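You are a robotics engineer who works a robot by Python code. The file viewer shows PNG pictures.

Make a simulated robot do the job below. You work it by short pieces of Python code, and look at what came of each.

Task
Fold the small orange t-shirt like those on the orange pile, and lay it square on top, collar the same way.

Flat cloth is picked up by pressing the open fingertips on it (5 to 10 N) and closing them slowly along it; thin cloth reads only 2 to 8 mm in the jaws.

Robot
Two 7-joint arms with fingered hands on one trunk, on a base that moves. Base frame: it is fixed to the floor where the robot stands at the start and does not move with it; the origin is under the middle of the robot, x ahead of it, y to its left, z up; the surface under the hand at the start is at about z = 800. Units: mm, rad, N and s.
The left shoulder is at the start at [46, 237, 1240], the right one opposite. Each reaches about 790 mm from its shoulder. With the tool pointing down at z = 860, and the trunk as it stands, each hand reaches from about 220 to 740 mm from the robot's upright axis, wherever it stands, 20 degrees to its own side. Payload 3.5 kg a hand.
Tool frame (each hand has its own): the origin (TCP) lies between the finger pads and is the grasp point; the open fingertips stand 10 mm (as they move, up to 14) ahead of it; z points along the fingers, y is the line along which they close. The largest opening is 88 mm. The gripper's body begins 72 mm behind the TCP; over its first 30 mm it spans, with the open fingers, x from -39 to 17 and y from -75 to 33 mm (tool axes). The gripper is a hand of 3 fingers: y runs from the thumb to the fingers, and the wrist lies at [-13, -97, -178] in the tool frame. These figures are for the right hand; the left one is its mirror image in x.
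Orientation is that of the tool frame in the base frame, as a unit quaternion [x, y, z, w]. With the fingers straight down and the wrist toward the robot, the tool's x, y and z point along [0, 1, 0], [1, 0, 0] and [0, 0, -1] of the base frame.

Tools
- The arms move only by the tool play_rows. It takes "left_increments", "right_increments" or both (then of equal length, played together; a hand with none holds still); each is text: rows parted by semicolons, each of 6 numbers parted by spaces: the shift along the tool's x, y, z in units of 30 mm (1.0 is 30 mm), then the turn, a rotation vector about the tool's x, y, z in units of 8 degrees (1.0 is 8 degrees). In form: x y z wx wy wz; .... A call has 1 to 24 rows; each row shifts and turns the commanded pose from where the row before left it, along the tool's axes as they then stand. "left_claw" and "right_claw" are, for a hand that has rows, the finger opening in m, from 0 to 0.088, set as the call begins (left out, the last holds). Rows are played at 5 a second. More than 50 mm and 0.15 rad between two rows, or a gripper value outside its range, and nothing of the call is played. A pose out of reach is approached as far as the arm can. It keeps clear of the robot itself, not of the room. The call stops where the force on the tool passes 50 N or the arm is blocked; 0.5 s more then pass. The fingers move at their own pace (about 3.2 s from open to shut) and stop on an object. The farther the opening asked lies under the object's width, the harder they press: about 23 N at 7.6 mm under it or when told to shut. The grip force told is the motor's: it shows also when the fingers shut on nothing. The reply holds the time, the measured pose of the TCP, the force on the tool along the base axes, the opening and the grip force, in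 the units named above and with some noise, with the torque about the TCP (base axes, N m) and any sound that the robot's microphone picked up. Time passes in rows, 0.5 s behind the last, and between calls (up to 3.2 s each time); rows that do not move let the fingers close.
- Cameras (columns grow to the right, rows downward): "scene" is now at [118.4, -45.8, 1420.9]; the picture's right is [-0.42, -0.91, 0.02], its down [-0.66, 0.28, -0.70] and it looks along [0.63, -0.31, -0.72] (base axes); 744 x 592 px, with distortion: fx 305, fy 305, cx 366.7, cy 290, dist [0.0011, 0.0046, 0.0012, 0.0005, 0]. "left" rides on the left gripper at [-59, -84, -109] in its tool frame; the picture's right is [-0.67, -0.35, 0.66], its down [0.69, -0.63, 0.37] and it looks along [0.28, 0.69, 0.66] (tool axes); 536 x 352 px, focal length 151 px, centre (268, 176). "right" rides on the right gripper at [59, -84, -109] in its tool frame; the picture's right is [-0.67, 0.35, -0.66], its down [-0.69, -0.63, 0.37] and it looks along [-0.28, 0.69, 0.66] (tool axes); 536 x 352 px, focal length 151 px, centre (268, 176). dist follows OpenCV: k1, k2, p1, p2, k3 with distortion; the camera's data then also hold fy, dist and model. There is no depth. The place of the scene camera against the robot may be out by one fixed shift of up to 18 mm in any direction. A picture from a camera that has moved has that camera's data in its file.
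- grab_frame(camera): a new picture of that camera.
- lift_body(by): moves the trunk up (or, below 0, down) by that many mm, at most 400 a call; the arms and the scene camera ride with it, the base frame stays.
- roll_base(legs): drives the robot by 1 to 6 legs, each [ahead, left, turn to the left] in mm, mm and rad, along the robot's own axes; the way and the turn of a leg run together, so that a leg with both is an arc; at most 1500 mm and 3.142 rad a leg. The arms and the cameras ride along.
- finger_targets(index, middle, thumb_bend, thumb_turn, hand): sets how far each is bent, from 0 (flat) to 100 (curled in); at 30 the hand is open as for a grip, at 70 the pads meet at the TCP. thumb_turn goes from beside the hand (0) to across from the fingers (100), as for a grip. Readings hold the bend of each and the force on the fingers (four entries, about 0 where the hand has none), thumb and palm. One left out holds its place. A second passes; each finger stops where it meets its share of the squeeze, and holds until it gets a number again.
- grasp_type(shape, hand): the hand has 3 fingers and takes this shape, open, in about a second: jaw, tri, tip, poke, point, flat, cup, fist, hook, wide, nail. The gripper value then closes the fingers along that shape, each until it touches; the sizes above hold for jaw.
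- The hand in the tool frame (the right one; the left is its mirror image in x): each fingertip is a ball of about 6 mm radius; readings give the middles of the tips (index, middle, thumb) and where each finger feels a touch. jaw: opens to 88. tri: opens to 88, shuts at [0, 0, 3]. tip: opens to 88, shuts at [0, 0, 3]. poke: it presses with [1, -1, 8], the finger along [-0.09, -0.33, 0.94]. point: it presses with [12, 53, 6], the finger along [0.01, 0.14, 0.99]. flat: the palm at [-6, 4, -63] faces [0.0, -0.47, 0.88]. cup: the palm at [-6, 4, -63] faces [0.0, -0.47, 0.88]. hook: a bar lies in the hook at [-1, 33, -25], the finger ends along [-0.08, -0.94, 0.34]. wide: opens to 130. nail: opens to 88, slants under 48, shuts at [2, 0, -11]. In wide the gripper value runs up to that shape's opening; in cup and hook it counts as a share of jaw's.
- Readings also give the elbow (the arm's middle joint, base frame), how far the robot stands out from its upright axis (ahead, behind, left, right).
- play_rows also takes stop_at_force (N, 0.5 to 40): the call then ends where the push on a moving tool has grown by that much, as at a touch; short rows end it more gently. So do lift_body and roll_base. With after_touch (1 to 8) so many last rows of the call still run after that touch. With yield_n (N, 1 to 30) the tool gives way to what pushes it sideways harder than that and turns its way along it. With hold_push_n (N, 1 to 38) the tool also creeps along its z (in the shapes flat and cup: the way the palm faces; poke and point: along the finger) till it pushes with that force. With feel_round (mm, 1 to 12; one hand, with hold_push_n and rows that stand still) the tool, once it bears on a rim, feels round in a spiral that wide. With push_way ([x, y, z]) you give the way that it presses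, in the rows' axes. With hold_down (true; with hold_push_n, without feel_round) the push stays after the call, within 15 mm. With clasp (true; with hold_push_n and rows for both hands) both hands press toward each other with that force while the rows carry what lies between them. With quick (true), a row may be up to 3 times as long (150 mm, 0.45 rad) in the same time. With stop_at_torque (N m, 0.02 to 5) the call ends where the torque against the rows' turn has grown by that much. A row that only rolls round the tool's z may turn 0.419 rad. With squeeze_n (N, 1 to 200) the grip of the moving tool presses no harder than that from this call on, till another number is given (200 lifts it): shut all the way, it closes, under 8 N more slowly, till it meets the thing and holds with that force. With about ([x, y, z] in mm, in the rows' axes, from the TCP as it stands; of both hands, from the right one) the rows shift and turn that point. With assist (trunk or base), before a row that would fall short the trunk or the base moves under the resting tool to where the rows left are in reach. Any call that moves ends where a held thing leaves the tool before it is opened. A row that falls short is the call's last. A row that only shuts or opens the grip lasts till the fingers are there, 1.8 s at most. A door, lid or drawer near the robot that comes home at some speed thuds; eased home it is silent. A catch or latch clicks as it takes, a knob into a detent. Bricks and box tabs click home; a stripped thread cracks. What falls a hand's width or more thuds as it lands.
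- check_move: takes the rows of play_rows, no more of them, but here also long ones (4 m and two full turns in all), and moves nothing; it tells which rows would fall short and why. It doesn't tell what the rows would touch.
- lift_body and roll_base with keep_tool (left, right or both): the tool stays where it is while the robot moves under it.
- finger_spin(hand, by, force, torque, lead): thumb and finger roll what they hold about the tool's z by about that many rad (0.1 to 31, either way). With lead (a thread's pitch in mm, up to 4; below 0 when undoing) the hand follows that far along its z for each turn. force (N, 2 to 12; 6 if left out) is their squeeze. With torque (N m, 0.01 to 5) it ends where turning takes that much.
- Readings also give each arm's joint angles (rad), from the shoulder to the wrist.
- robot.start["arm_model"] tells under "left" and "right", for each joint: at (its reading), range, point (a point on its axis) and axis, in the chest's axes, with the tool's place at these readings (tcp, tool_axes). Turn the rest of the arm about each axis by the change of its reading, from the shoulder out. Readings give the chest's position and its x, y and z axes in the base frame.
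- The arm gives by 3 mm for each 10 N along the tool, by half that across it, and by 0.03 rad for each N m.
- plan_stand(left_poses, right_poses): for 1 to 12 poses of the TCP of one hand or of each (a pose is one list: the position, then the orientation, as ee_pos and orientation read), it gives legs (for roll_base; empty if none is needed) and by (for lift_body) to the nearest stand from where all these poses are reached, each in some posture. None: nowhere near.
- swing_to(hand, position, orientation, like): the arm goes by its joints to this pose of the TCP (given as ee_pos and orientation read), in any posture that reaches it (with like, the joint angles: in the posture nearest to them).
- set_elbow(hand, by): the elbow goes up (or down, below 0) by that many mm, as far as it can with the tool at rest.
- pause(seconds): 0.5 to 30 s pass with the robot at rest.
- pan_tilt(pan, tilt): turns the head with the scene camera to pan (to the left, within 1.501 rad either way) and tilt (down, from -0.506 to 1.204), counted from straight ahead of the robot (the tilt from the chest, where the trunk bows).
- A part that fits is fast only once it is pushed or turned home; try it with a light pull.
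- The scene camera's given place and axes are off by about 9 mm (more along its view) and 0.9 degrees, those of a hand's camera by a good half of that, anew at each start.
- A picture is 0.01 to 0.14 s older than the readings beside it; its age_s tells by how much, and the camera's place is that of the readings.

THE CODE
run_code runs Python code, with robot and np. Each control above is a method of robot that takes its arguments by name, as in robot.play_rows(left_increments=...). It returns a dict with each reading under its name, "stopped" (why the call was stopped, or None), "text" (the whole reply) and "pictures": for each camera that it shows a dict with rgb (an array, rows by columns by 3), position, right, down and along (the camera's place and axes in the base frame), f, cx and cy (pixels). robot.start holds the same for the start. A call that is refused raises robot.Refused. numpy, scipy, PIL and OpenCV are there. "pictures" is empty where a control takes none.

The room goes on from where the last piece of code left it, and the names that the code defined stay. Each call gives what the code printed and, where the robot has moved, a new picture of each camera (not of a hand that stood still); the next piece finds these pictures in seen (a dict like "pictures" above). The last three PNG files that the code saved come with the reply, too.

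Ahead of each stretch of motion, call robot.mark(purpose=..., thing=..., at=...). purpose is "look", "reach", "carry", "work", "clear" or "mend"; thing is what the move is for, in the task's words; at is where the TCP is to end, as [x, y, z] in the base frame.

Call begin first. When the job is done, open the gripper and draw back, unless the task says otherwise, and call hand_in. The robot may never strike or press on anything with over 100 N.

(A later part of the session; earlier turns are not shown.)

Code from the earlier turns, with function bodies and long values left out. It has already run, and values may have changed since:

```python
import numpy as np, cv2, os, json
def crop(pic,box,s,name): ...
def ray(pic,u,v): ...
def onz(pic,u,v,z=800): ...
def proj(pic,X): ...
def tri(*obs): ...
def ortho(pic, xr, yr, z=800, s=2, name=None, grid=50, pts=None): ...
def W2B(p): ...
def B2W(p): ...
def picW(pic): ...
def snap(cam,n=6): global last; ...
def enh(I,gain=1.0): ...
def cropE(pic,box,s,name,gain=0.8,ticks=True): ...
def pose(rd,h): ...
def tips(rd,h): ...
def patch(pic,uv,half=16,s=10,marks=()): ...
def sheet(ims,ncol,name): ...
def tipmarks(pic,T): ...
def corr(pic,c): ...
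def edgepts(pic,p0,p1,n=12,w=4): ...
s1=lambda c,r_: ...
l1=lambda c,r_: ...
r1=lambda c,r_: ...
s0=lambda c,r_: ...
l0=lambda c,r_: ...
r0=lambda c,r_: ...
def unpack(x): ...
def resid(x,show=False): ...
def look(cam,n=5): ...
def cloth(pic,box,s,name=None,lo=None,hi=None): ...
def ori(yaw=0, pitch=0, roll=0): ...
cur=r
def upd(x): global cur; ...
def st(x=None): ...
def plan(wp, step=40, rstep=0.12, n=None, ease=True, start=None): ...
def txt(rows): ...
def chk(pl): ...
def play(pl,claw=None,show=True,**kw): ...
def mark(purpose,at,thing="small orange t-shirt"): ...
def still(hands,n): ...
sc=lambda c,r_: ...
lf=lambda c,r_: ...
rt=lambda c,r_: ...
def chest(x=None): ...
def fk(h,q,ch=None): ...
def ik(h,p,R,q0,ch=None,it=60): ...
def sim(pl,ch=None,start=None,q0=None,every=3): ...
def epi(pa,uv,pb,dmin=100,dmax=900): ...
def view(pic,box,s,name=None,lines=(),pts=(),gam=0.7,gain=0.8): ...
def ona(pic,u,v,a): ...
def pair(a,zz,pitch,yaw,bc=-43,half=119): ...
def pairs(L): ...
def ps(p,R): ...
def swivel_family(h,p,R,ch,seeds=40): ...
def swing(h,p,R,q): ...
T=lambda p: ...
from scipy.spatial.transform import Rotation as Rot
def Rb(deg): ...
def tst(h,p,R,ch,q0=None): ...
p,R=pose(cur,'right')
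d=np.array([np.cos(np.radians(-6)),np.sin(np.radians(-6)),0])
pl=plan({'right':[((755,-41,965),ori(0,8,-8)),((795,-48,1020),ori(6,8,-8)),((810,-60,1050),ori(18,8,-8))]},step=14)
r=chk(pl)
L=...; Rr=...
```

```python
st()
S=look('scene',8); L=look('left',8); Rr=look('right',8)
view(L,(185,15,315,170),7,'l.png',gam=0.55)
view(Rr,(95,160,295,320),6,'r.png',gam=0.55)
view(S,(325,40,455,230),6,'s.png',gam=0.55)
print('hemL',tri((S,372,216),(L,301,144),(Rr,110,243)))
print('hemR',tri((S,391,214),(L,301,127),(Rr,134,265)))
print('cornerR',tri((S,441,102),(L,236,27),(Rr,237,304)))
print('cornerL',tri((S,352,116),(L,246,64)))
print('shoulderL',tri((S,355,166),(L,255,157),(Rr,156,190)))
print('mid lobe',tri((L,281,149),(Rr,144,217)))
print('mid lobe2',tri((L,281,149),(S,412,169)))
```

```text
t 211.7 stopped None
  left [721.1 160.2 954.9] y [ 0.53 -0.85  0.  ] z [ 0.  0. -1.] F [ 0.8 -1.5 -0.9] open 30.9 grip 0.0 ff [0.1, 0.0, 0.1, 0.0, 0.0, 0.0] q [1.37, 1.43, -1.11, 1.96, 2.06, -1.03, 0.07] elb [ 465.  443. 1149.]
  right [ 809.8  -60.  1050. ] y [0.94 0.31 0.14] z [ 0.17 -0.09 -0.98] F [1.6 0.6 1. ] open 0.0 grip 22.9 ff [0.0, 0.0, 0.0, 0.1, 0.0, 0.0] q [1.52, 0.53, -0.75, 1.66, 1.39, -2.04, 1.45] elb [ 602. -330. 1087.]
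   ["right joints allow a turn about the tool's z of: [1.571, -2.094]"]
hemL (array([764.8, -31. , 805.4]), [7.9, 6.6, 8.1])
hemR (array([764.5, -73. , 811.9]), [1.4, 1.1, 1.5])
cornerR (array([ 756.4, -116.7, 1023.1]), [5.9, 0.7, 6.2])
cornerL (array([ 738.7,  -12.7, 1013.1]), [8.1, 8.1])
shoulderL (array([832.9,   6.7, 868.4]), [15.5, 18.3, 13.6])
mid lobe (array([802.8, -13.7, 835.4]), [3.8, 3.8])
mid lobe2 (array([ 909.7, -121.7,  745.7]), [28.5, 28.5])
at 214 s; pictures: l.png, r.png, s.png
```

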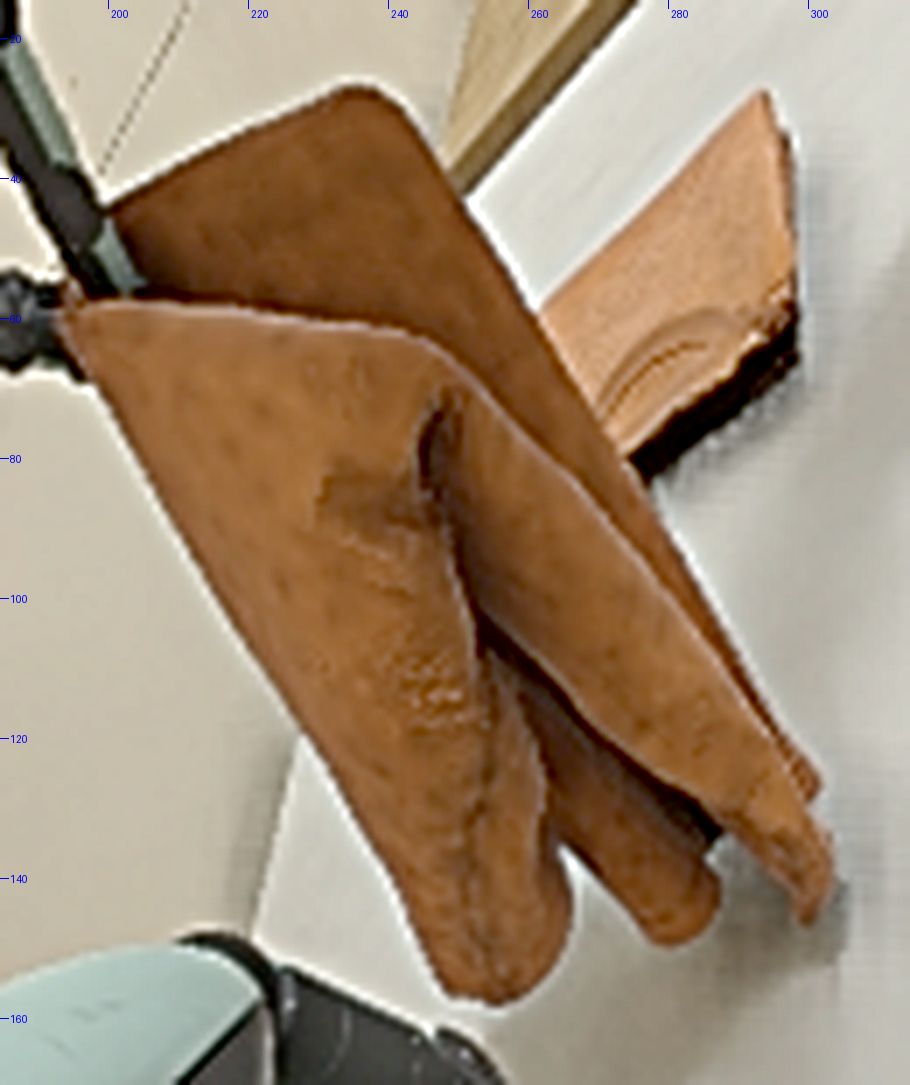

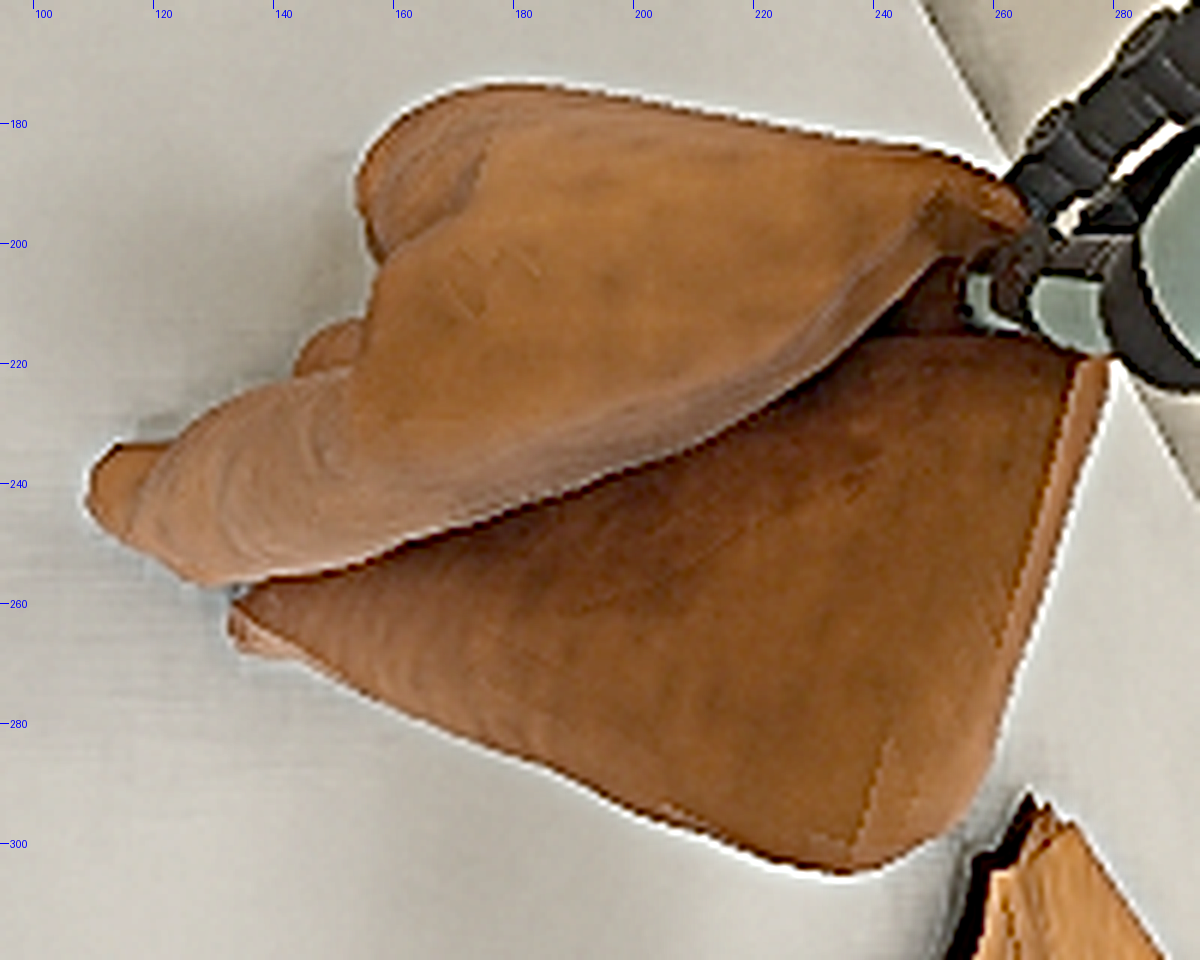

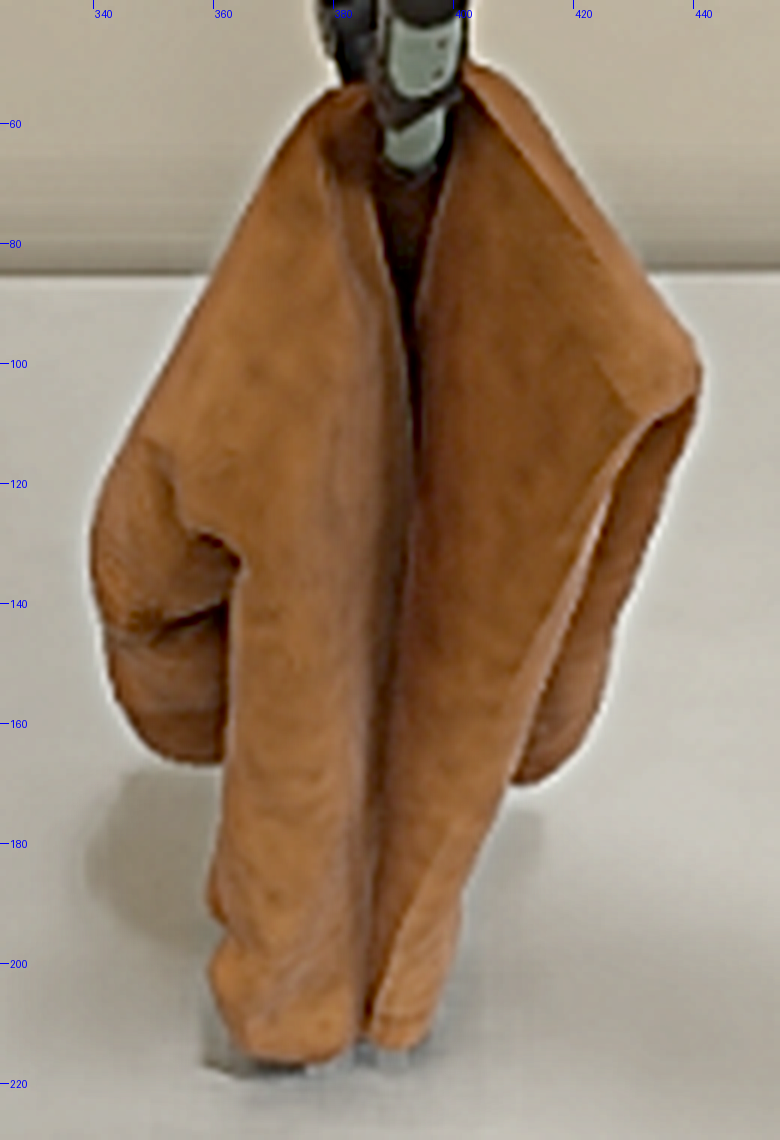

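```python
print([k for k in Rr.keys()])
# corner height at the earlier 85 mm lift, from the pictures of that moment
p1,R1=pose(cur,'right'); p0=np.array([722.3,-37.2,897.6]); R0=ori(0,8,-8)
T=R0@R1.T
Ro=dict(Rr); Ro['position']=p0+T@(np.array(Rr['position'])-p1)
for k in ('right','down','along'): Ro[k]=T@np.array(Rr[k])
print('left corner at 85 lift',tri((L,327,143),(Ro,155,167)))
print('right corner at 85 lift',tri((L,317,75),(Ro,286,277)))
c0,Rc=chest(); ax=np.array([220,-44,0.])
def chs(db=0,phi=0,da=0):
    Rz=Rot.from_rotvec([0,0,np.radians(phi)]).as_matrix()
    return (ax+Rz@(c0-ax)+np.array([da,db,0]),Rz@Rc)
for db,phi in ((0,0),(0,15),(-40,15),(0,20),(-60,20)):
    for roll in (-8,-15,-20):
        out=[]
        for p,pit in (((848,-130,1060),8),((848,70,900),8),((848,110,850),8),((848,-250,915),8),((855,-530,850),8)):
            r=tst('right',p,ori(92,pit,roll),chs(db,phi)); out.append((round(float(r[0][3]),2),int(r[1])))
        print(db,phi,roll,out)
```

```text
['position', 'right', 'down', 'along', 'f', 'cx', 'cy', 'age_s', 'rgb', 'raw']
left corner at 85 lift (array([693.2,  43.5, 868. ]), [0.2, 0.2])
right corner at 85 lift (array([ 691.6, -115.8,  876.1]), [0.3, 0.3])
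0 0 -8 [(1.0, 0), (0.52, 0), (0.32, 12), (0.99, 0), (0.31, 51)]
0 0 -15 [(1.17, 0), (0.8, 0), (0.37, 0), (1.15, 0), (0.33, 40)]
0 0 -20 [(1.27, 0), (0.94, 0), (0.64, 0), (1.25, 0), (0.37, 32)]
0 15 -8 [(1.39, 0), (1.18, 0), (1.0, 0), (1.34, 0), (0.36, 32)]
0 15 -15 [(1.51, 0), (1.31, 0), (1.14, 0), (1.46, 0), (0.36, 22)]
0 15 -20 [(1.59, 0), (1.4, 0), (1.23, 0), (1.54, 0), (0.31, 13)]
-40 15 -8 [(1.38, 0), (1.06, 0), (0.82, 0), (1.39, 0), (0.34, 15)]
-40 15 -15 [(1.5, 0), (1.2, 0), (0.99, 0), (1.51, 0), (0.16, 3)]
-40 15 -20 [(1.59, 0), (1.29, 0), (1.09, 0), (1.58, 0), (0.47, 0)]
0 20 -8 [(1.48, 0), (1.32, 0), (1.16, 0), (1.42, 0), (0.37, 29)]
0 20 -15 [(1.59, 0), (1.44, 0), (1.29, 0), (1.53, 0), (0.33, 18)]
0 20 -20 [(1.67, 0), (1.51, 0), (1.37, 0), (1.61, 0), (0.26, 10)]
-60 20 -8 [(1.47, 0), (1.16, 0), (0.93, 0), (1.49, 0), (0.19, 2)]
-60 20 -15 [(1.59, 0), (1.28, 0), (1.08, 0), (1.6, 0), (0.61, 0)]
-60 20 -20 [(1.66, 0), (1.36, 0), (1.17, 0), (1.67, 0), (0.76, 0)]
at 214 s; pictures: none, as the robot has not moved
```

```python
print('wall foot',onz(S,183,415,0).round(0),onz(S,150,540,0).round(0))
mark('mend',(848,105,850))
upd(robot.roll_base(legs=[[0,0,float(np.radians(15))]],keep_tool='both'))
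st(); print(chest()[0], cur['robot x, y, heading'], cur['stands out'])
pl=plan({'left':[((700,165,957),ori(-54)),((675,170,960),ori(-50))],
         'right':[((825,-75,1064),ori(48,8,-9)),((848,-120,1062),ori(92,8,-10))]},step=14,rstep=0.085)
r=chk(pl)
if 'every row is in reach' in r['text']:
    play(pl)
    S=look('scene',3); L=look('left',3); Rr=look('right',3)
    view(L,(190,0,390,200),5,'l.png',gam=0.55)
    view(Rr,(90,120,330,340),4,'r.png',gam=0.55)
    view(S,(400,20,640,260),4,'s.png',gam=0.55)
```

```text
wall foot [464. 683.   0.] [ 85. 690.   0.]
t 216.3 stopped None
  left [721.5 158.3 955. ] y [ 0.53 -0.85  0.  ] z [ 0. -0. -1.] F [ 0.1 -0.7 -0.3] open 30.9 grip 0.2 ff [0.0, 0.0, 0.1, 0.1, 0.0, 0.0] q [1.52, 0.98, -1.14, 1.68, 2.06, -1.16, 0.02] elb [ 449.  423. 1122.]
  right [ 810.5  -62.2 1050.2] y [0.94 0.31 0.14] z [ 0.18 -0.09 -0.98] F [0.8 0.3 0.2] open 0.0 grip 23.0 ff [0.0, 0.1, 0.0, 0.1, 0.1, 0.1] q [1.36, 0.92, -0.65, 1.95, 1.57, -2.19, 1.68] elb [ 649. -344. 1088.]
[ 247.40716931  -39.51243569 1111.9       ] [206.1, -83.5, 0.081] [600.0, 260.0, 460.0, 470.0]
17 rows: every row is in reach
left fingertips at the last pose, as now bent (base frame): [[700.0, 28.0, 957.0], [712.0, 35.0, 957.0], [683.0, 67.0, 957.0]]
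right fingertips at the last pose, as now bent (base frame): [[811.0, -259.0, 1060.0], [825.0, -265.0, 1062.0], [813.0, -273.0, 1058.0]]
t 221.0 stopped None
  left [674.2 170.3 959.3] y [ 0.64 -0.77 -0.  ] z [-0.  0. -1.] F [-0.3  0.7 -0.5] open 30.9 grip 0.0 ff [0.0, 0.0, 0.0, 0.1, 0.0, 0.1] q [1.51, 1.15, -1.16, 1.95, 1.92, -1.09, 0.3] elb [ 412.  452. 1137.]
  right [ 847.9 -118.9 1062.1] y [-0.04  0.99  0.14] z [ 0.17  0.14 -0.98] F [1.8 0.5 0.4] open 0.0 grip 23.0 ff [0.0, 0.0, 0.1, 0.0, 0.1, 0.0] q [1.2, 0.9, -0.2, 1.43, 2.22, -1.96, -0.14] elb [ 637. -365. 1055.]
   ["left joints allow a turn about the tool's z of: [1.396, -2.618]", "right joints allow a turn about the tool's z of: [2.443, -0.698]"]
at 222 s; pictures: scene, right, left, l.png, r.png, s.png
```

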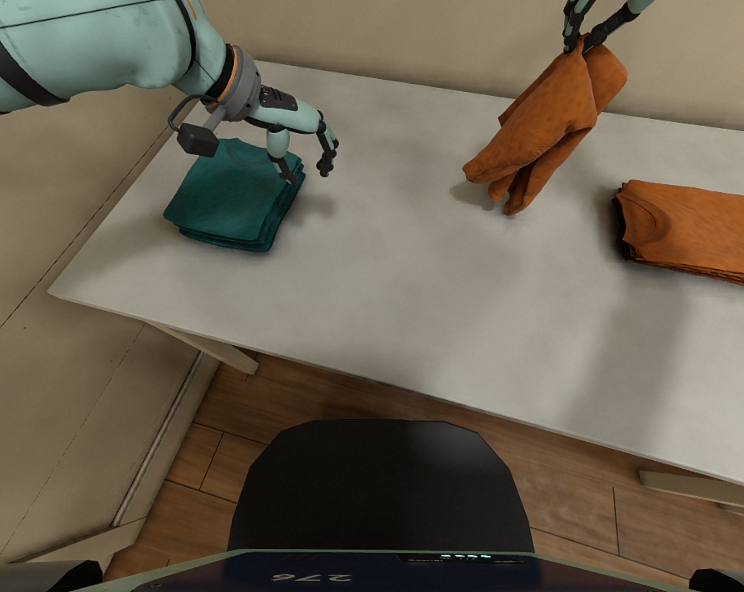

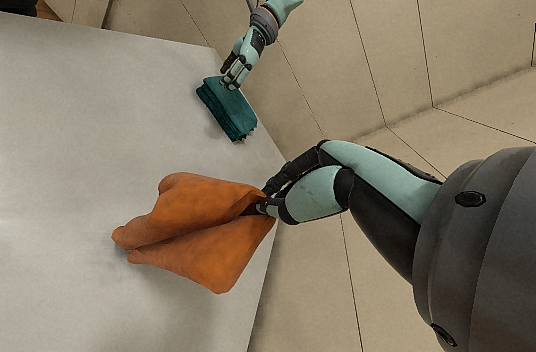

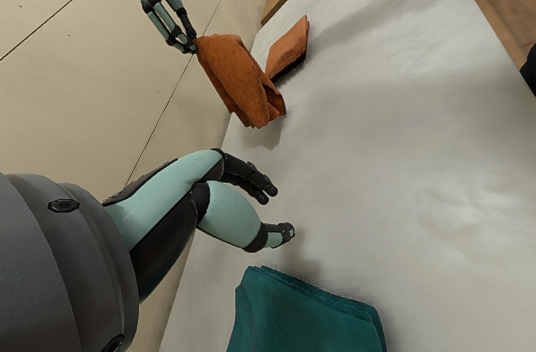

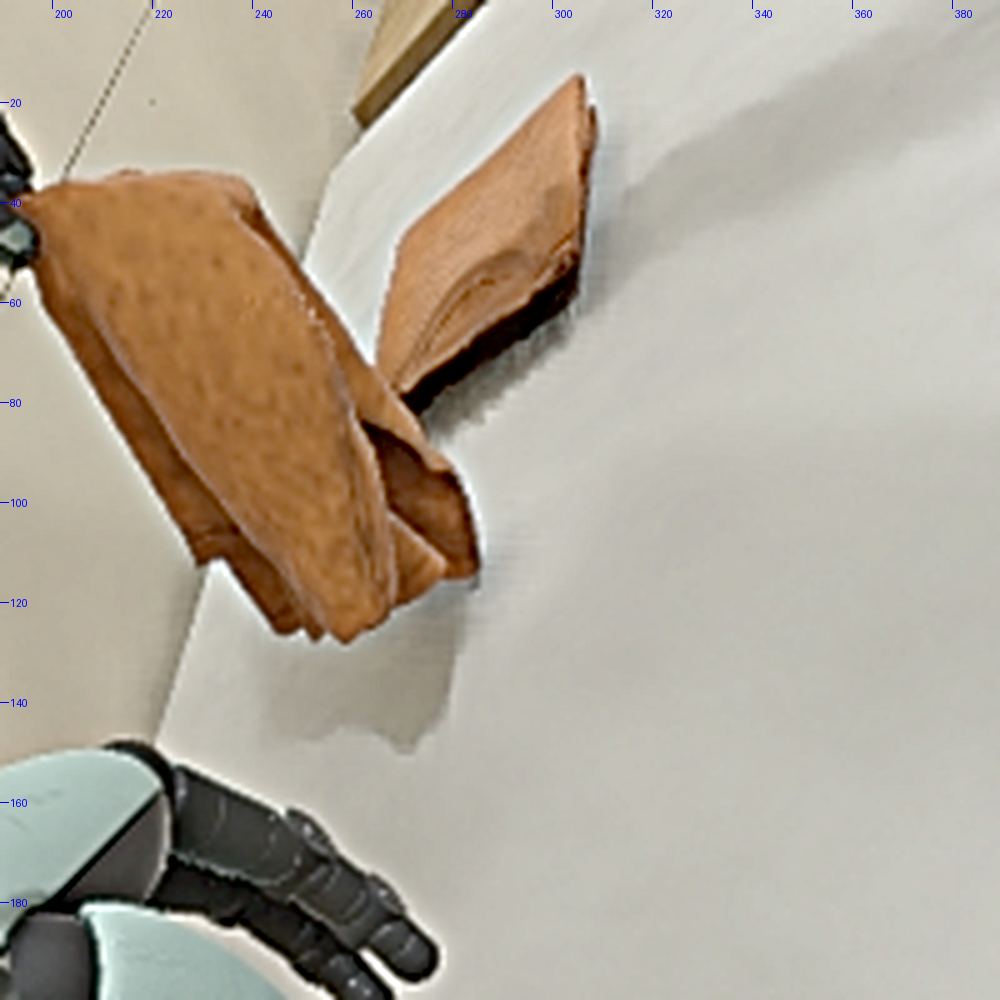

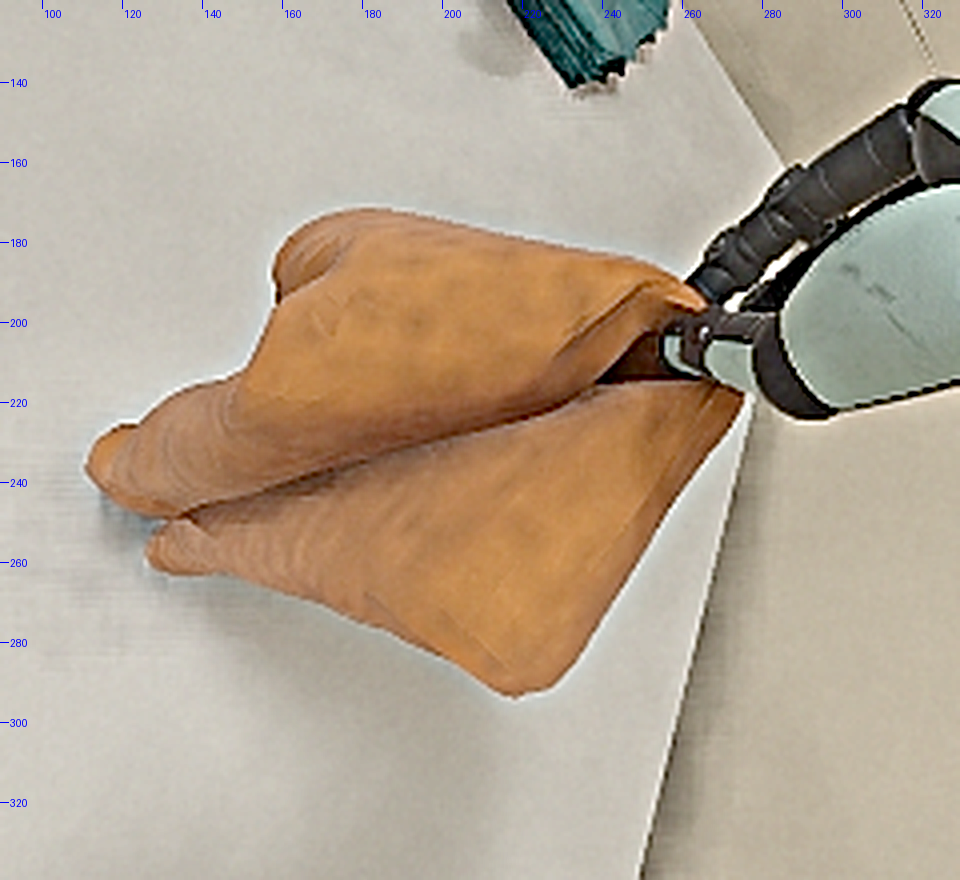

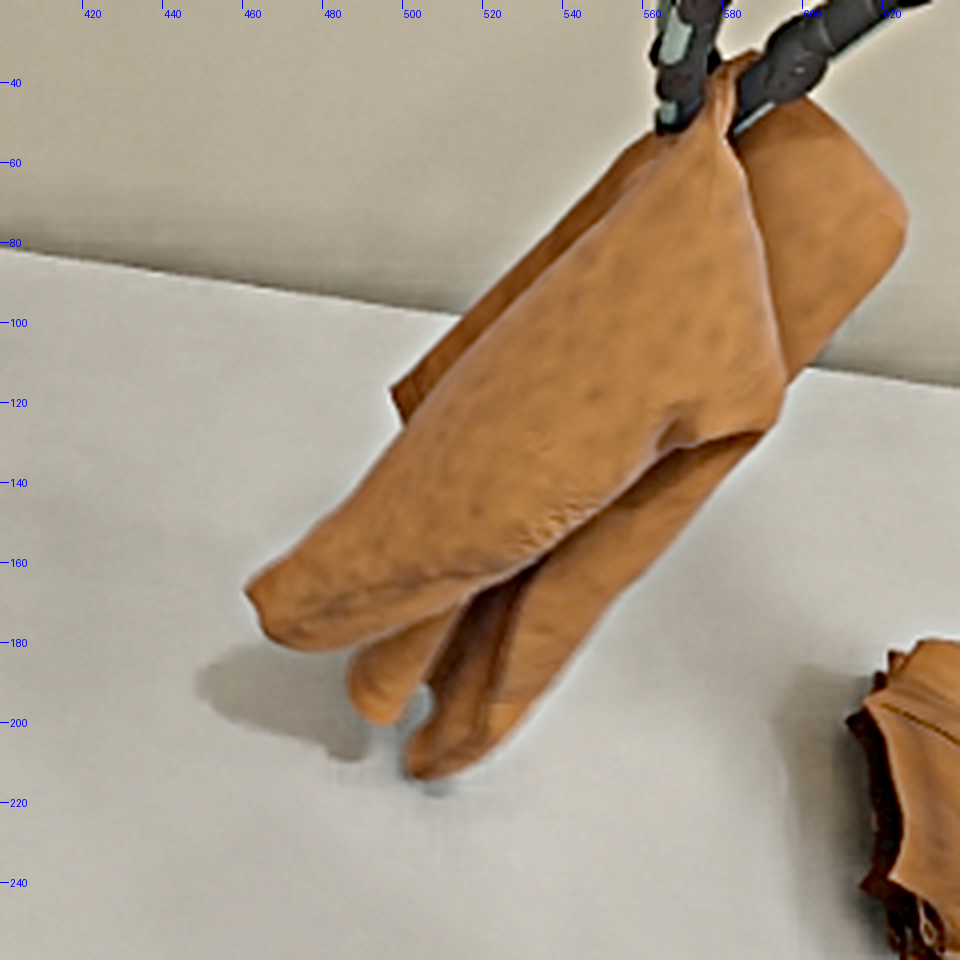

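```python
pl=plan({'right':[((848,-108,1047),ori(92,8,-10)),((847,-70,1012),ori(92,8,-10)),((846,-15,999),ori(92,6,-10)),((845,40,973),ori(92,4,-10)),((844,90,928),ori(92,2,-11)),((843,128,875),ori(92,0,-12))]},step=16)
r=chk(pl)
if 'every row is in reach' in r['text']:
    play(pl)
    S=look('scene',3); L=look('left',3); Rr=look('right',3)
    view(L,(170,60,390,260),4,'l.png',gam=0.55)
    view(Rr,(60,100,400,352),3,'r.png',gam=0.55)
    view(S,(320,90,520,260),5,'s.png',gam=0.55)
```

```text
22 rows: every row is in reach
right fingertips at the last pose, as now bent (base frame): [[851.0, -16.0, 873.0], [865.0, -23.0, 875.0], [852.0, -28.0, 874.0]]
t 227.1 stopped None
  left [673.9 171.1 959.4] y [ 0.64 -0.77 -0.  ] z [ 0.  0. -1.] F [-0.5 -1.   0.5] open 30.9 grip 0.0 ff [0.0, 0.0, 0.1, 0.0, 0.0, 0.0] q [1.51, 1.15, -1.16, 1.95, 1.92, -1.09, 0.29] elb [ 412.  452. 1138.]
  right [844.5 128.4 876.1] y [-0.03  1.    0.01] z [ 0.21  0.01 -0.98] F [1.3 0.2 1. ] open 0.0 grip 22.8 ff [0.0, 0.0, 0.0, 0.0, 0.0, 0.1] q [1.27, 0.26, -0.48, 1.03, 1.43, -1.47, -0.36] elb [ 627. -178.  993.]
   ["right joints allow a turn about the tool's z of: [1.396, -0.524]"]
at 227 s; pictures: scene, right, l.png, r.png, s.png
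```

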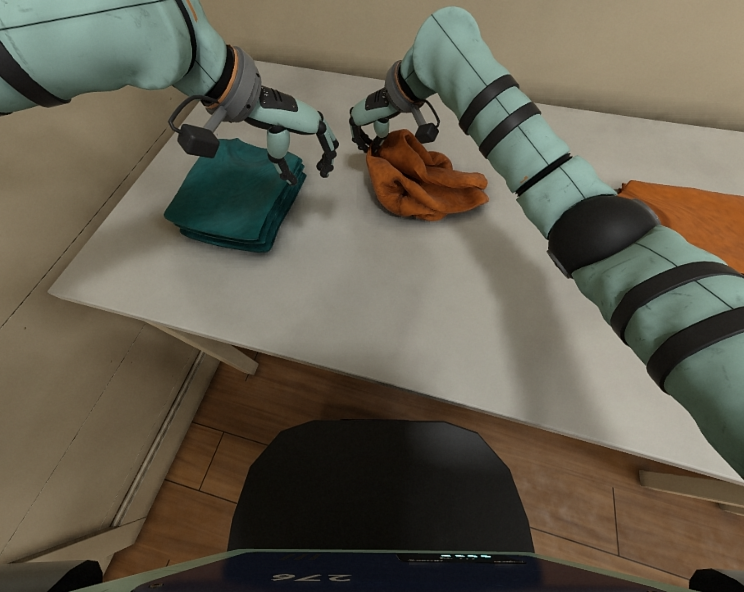

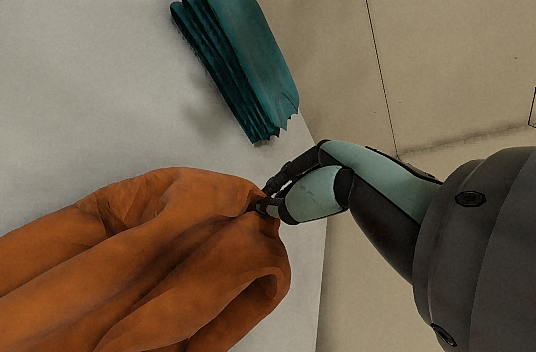

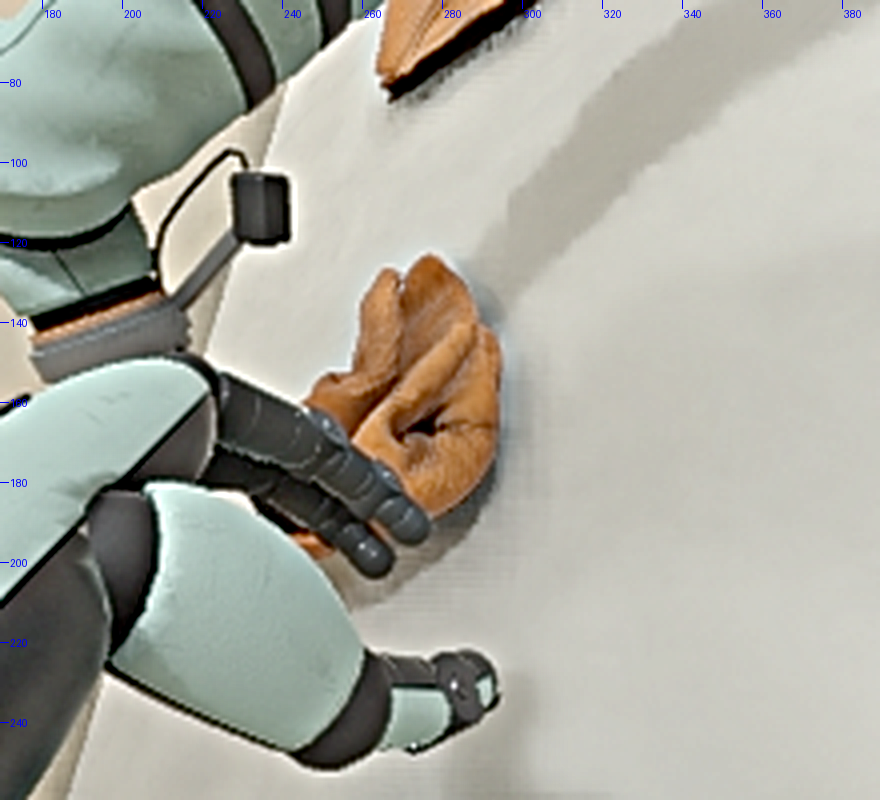

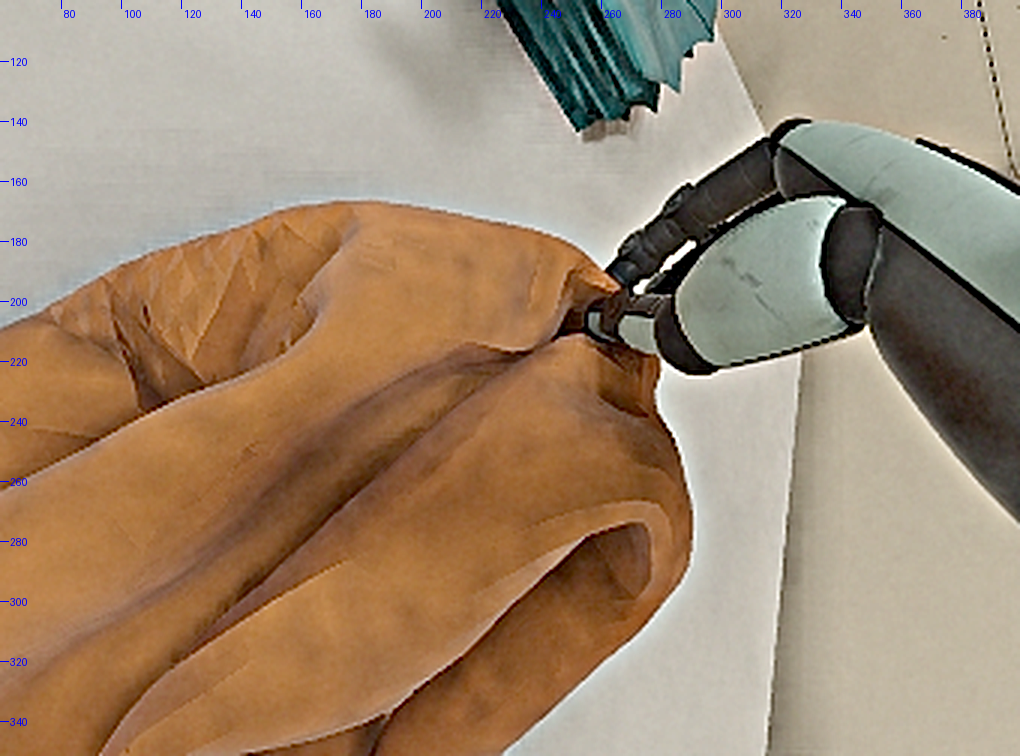

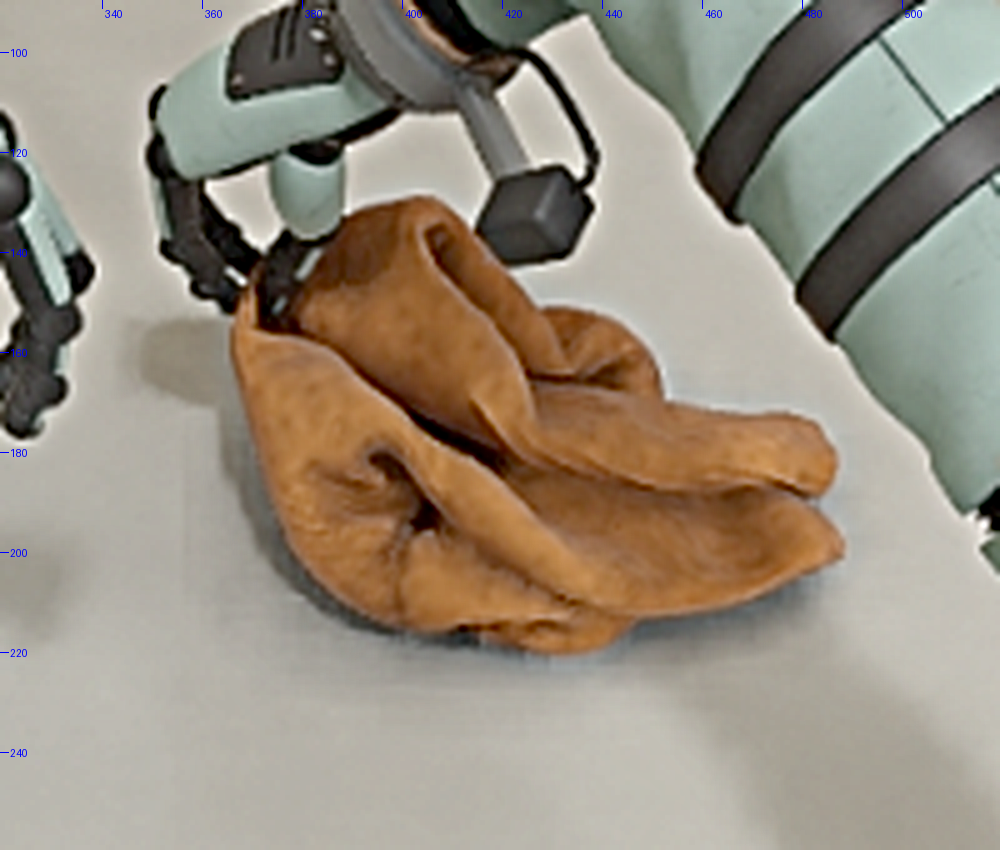

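```python
S=look('scene',8); L=look('left',8); Rr=look('right',8)
ortho(S,(720,1020),(-120,200),815,3,'o.png',50)
view(Rr,(0,140,320,352),3.5,'r.png',gam=0.5)
print('far ear',tri((S,405,133),(Rr,273,272)))
print('near ear',tri((S,395,178),(Rr,165,208),(L,268,165)))
print('hem far',tri((S,486,182),(L,267,127)))
print('hem near',tri((S,488,199),(L,277,123)))
print('sh near',tri((S,445,215),(L,292,141)))
print('sh far',tri((S,450,162),(L,251,153)))
view(L,(235,110,305,205),11,'l.png',gam=0.55)
```

```text
far ear (array([839.9,  69.2, 913.6]), [1.2, 1.2])
near ear (array([784.1,  68.9, 871.3]), [2.2, 3.8, 3.3])
hem far (array([859.5, -93.1, 826.9]), [0.2, 0.2])
hem near (array([ 831.6, -103.9,  815.1]), [0.8, 0.8])
sh near (array([780.2, -31.8, 804.8]), [0.7, 0.7])
sh far (array([906.7, -19.4, 822.9]), [4.4, 4.4])
at 227 s; pictures: o.png, r.png, l.png
```

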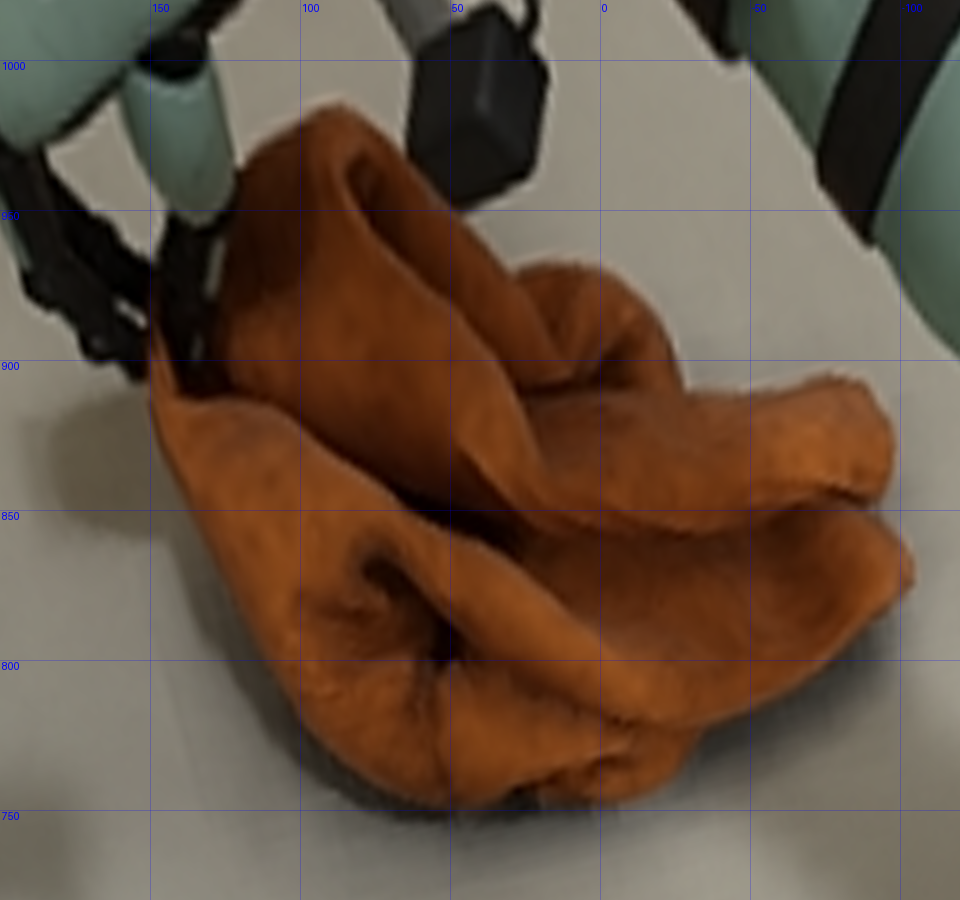

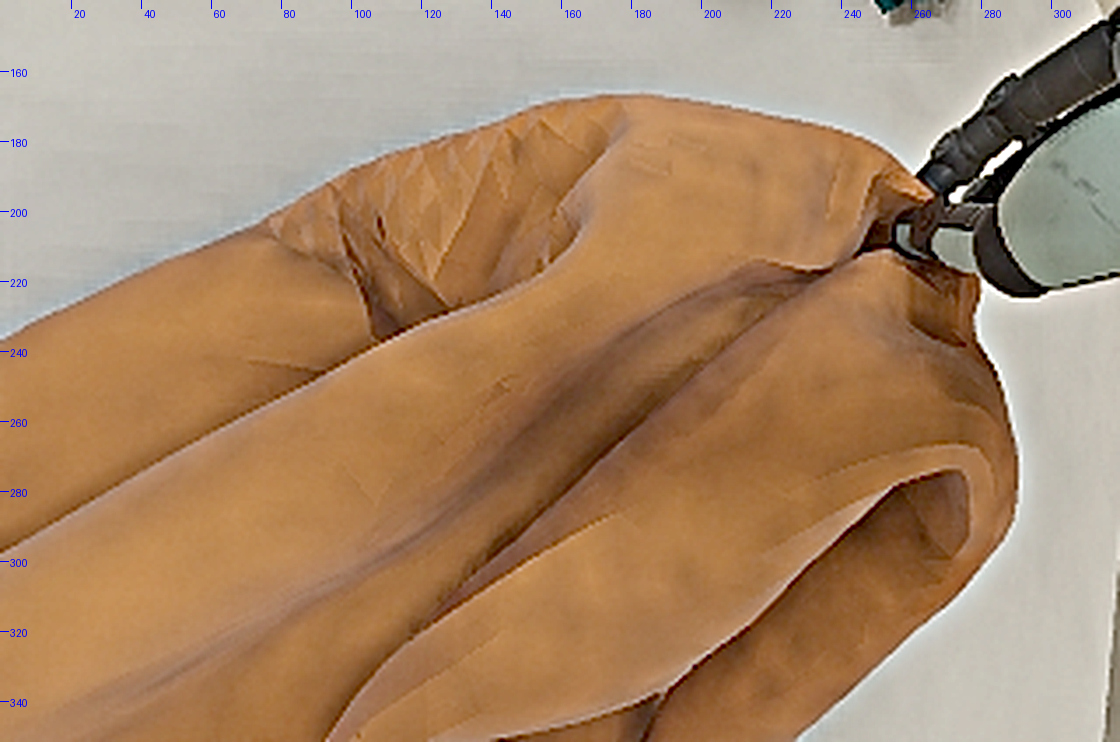

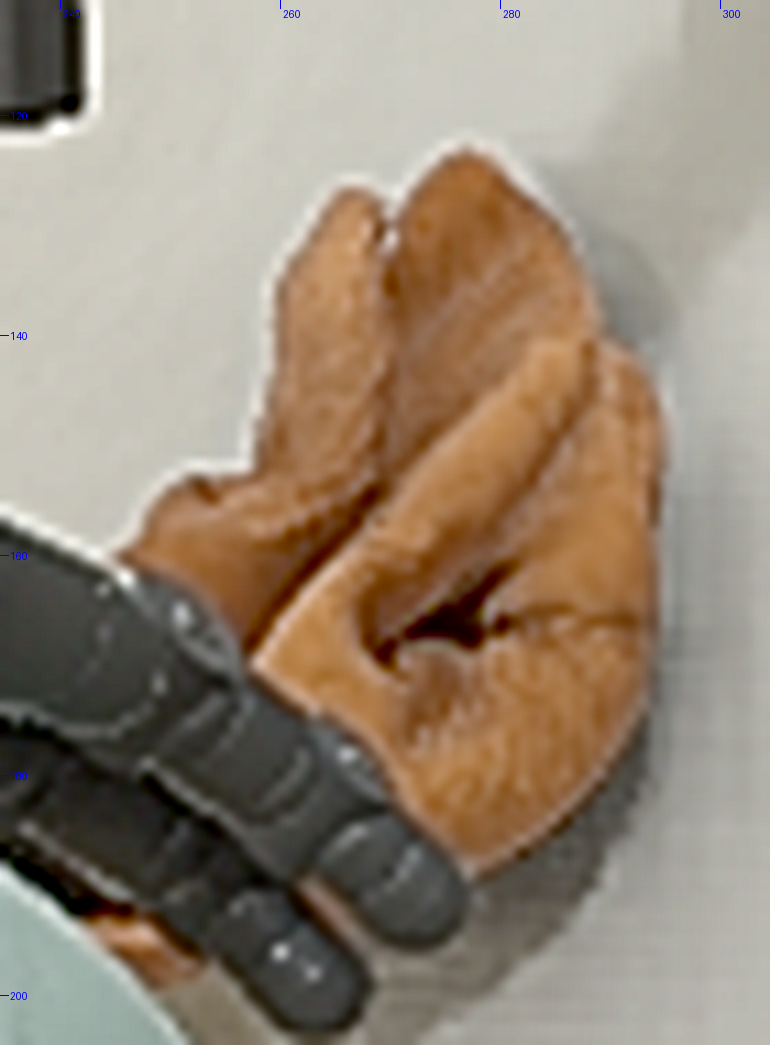

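```python
pl=plan({'right':[((836,145,850),ori(92,0,-10)),((826,158,828),ori(92,0,-7))]},step=9)
r=chk(pl)
if 'every row is in reach' in r['text']:
    play(pl,show=False)
    p,R=pose(cur,'right')
    pl=plan({'right':[(p+[0,0,3],R)]},n=4)
    play(pl,claw={'right':40},show=False)
    pl=plan({'right':[((826,158,865),ori(92,2,-8)),((835,135,930),ori(92,6,-10))]},step=16)
    play(pl)
    S=look('scene',6); L=look('left',4); Rr=look('right',4)
    view(Rr,(40,120,360,352),3,'r.png',gam=0.55)
    view(S,(320,100,510,250),5,'s.png',gam=0.55)
    ortho(S,(690,990),(-100,220),815,3,'o.png',50)
```

```text
8 rows: every row is in reach
right fingertips at the last pose, as now bent (base frame): [[838.0, 17.0, 825.0], [852.0, 10.0, 826.0], [839.0, 4.0, 826.0]]
t 233.5 stopped None
  left [674.  171.1 959.4] y [ 0.64 -0.77 -0.  ] z [ 0.  0. -1.] F [-0.4 -1.   0.5] open 30.9 grip 0.0 ff [0.0, 0.0, 0.0, 0.0, 0.0, 0.1] q [1.51, 1.15, -1.16, 1.95, 1.92, -1.09, 0.29] elb [ 412.  452. 1138.]
  right [834.5 134.7 929.7] y [-0.04  0.99  0.1 ] z [ 0.17  0.11 -0.98] F [2.6 1.8 0.5] open 40.5 grip 0.1 ff [0.0, 0.0, 0.0, 0.0, 0.1, 0.1] q [1.3, 0.28, -0.42, 1.1, 1.53, -1.55, -0.27] elb [ 634. -183. 1005.]
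   ["right joints allow a turn about the tool's z of: [2.269, -0.524]"]
at 234 s; pictures: scene, right, r.png, s.png, o.png
```

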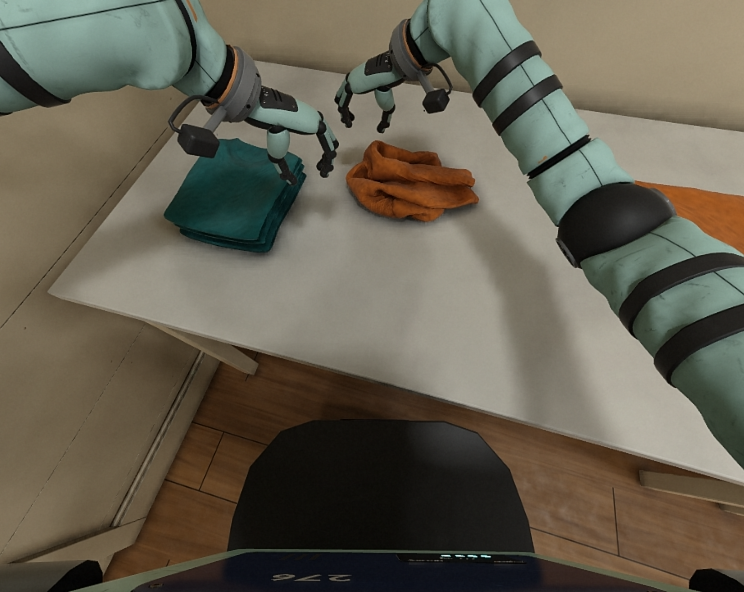

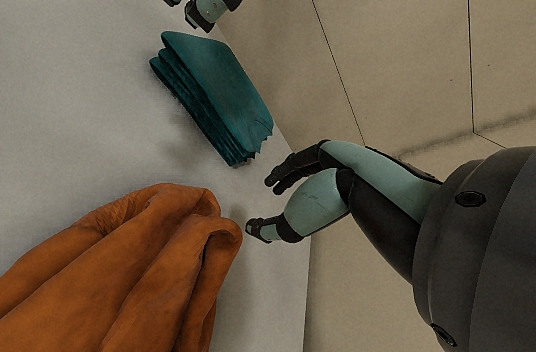

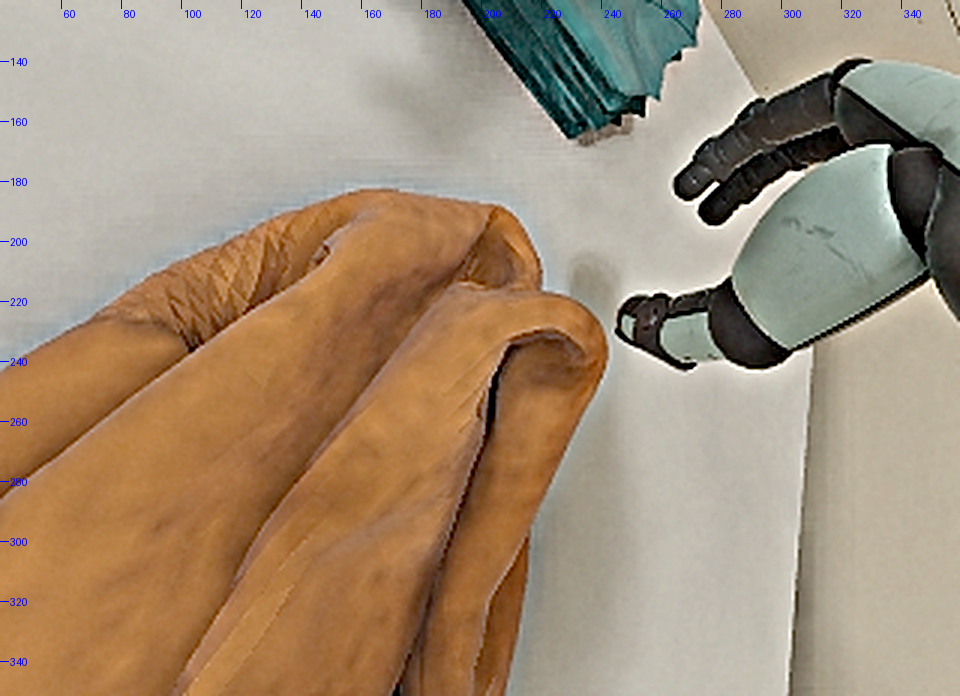

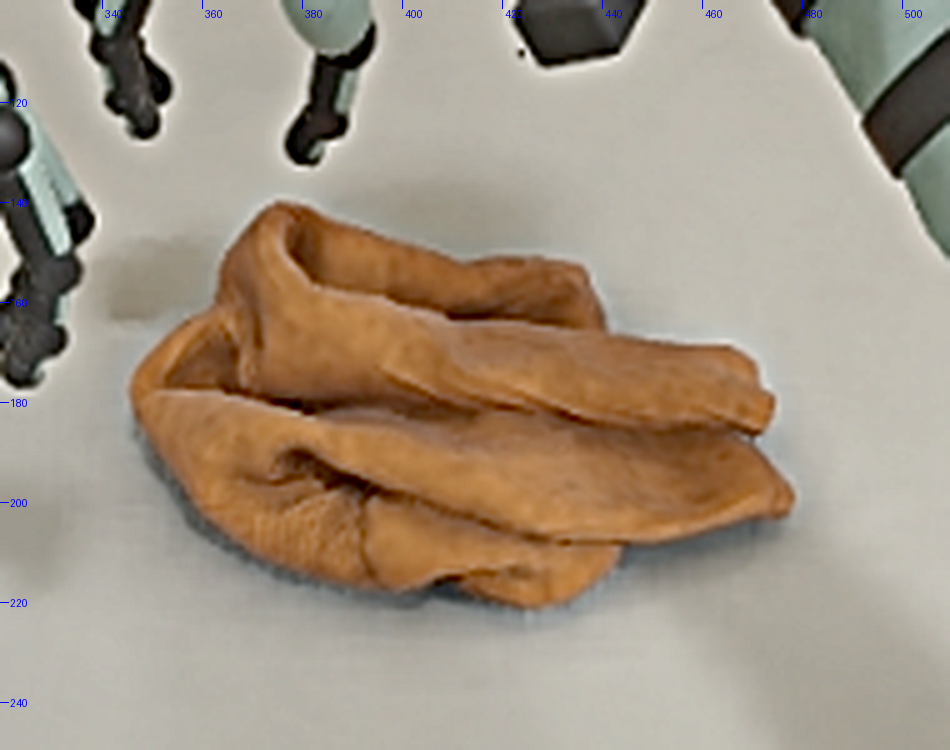

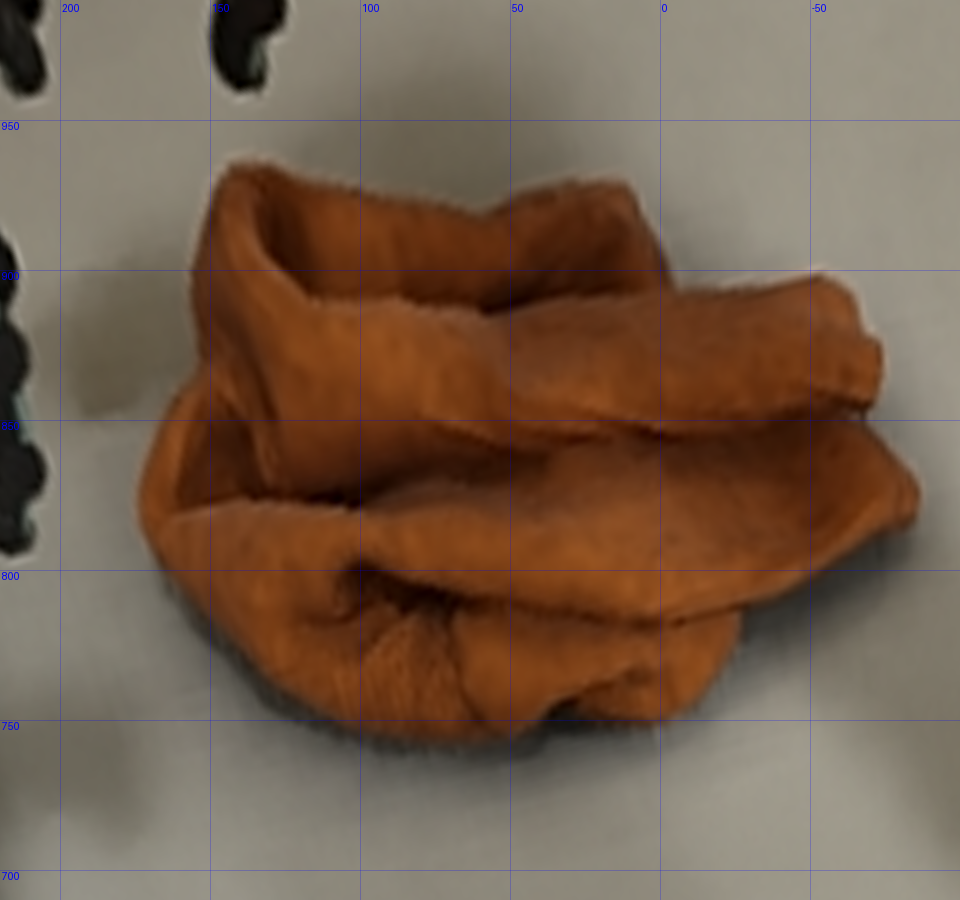

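```python
view(L,(225,125,315,235),9,'l.png',gam=0.55)
view(S,(340,135,450,225),9,'s.png',gam=0.55)
print('far ear inner end',tri((S,378,145),(Rr,226,232)))
print('far ear tip',tri((S,375,140),(Rr,238,226)))
print('near ear inner end',tri((S,378,190),(Rr,148,202)))
print('near dark',tri((S,392,197),(Rr,104,235)))
print('nose crease',tri((S,353,177),(Rr,196,214)),tri((S,348,178),(Rr,205,189)))
print('far ridge',tri((S,382,157),(Rr,205,246)))
```

```text
far ear inner end (array([842.8, 115. , 879.6]), [0.6, 0.6])
far ear tip (array([845.7, 122.5, 888.1]), [1.1, 1.1])
near ear inner end (array([773.7,  99.5, 844.7]), [2.7, 2.7])
near dark (array([773.7,  69.4, 832.5]), [1.0, 1.0])
nose crease (array([834.6, 157.4, 795. ]), [8.2, 8.2]) (array([808.4, 166.6, 824.1]), [1.9, 1.9])
far ridge (array([846.2, 105.3, 851. ]), [2.9, 2.9])
at 234 s; pictures: l.png, s.png
```

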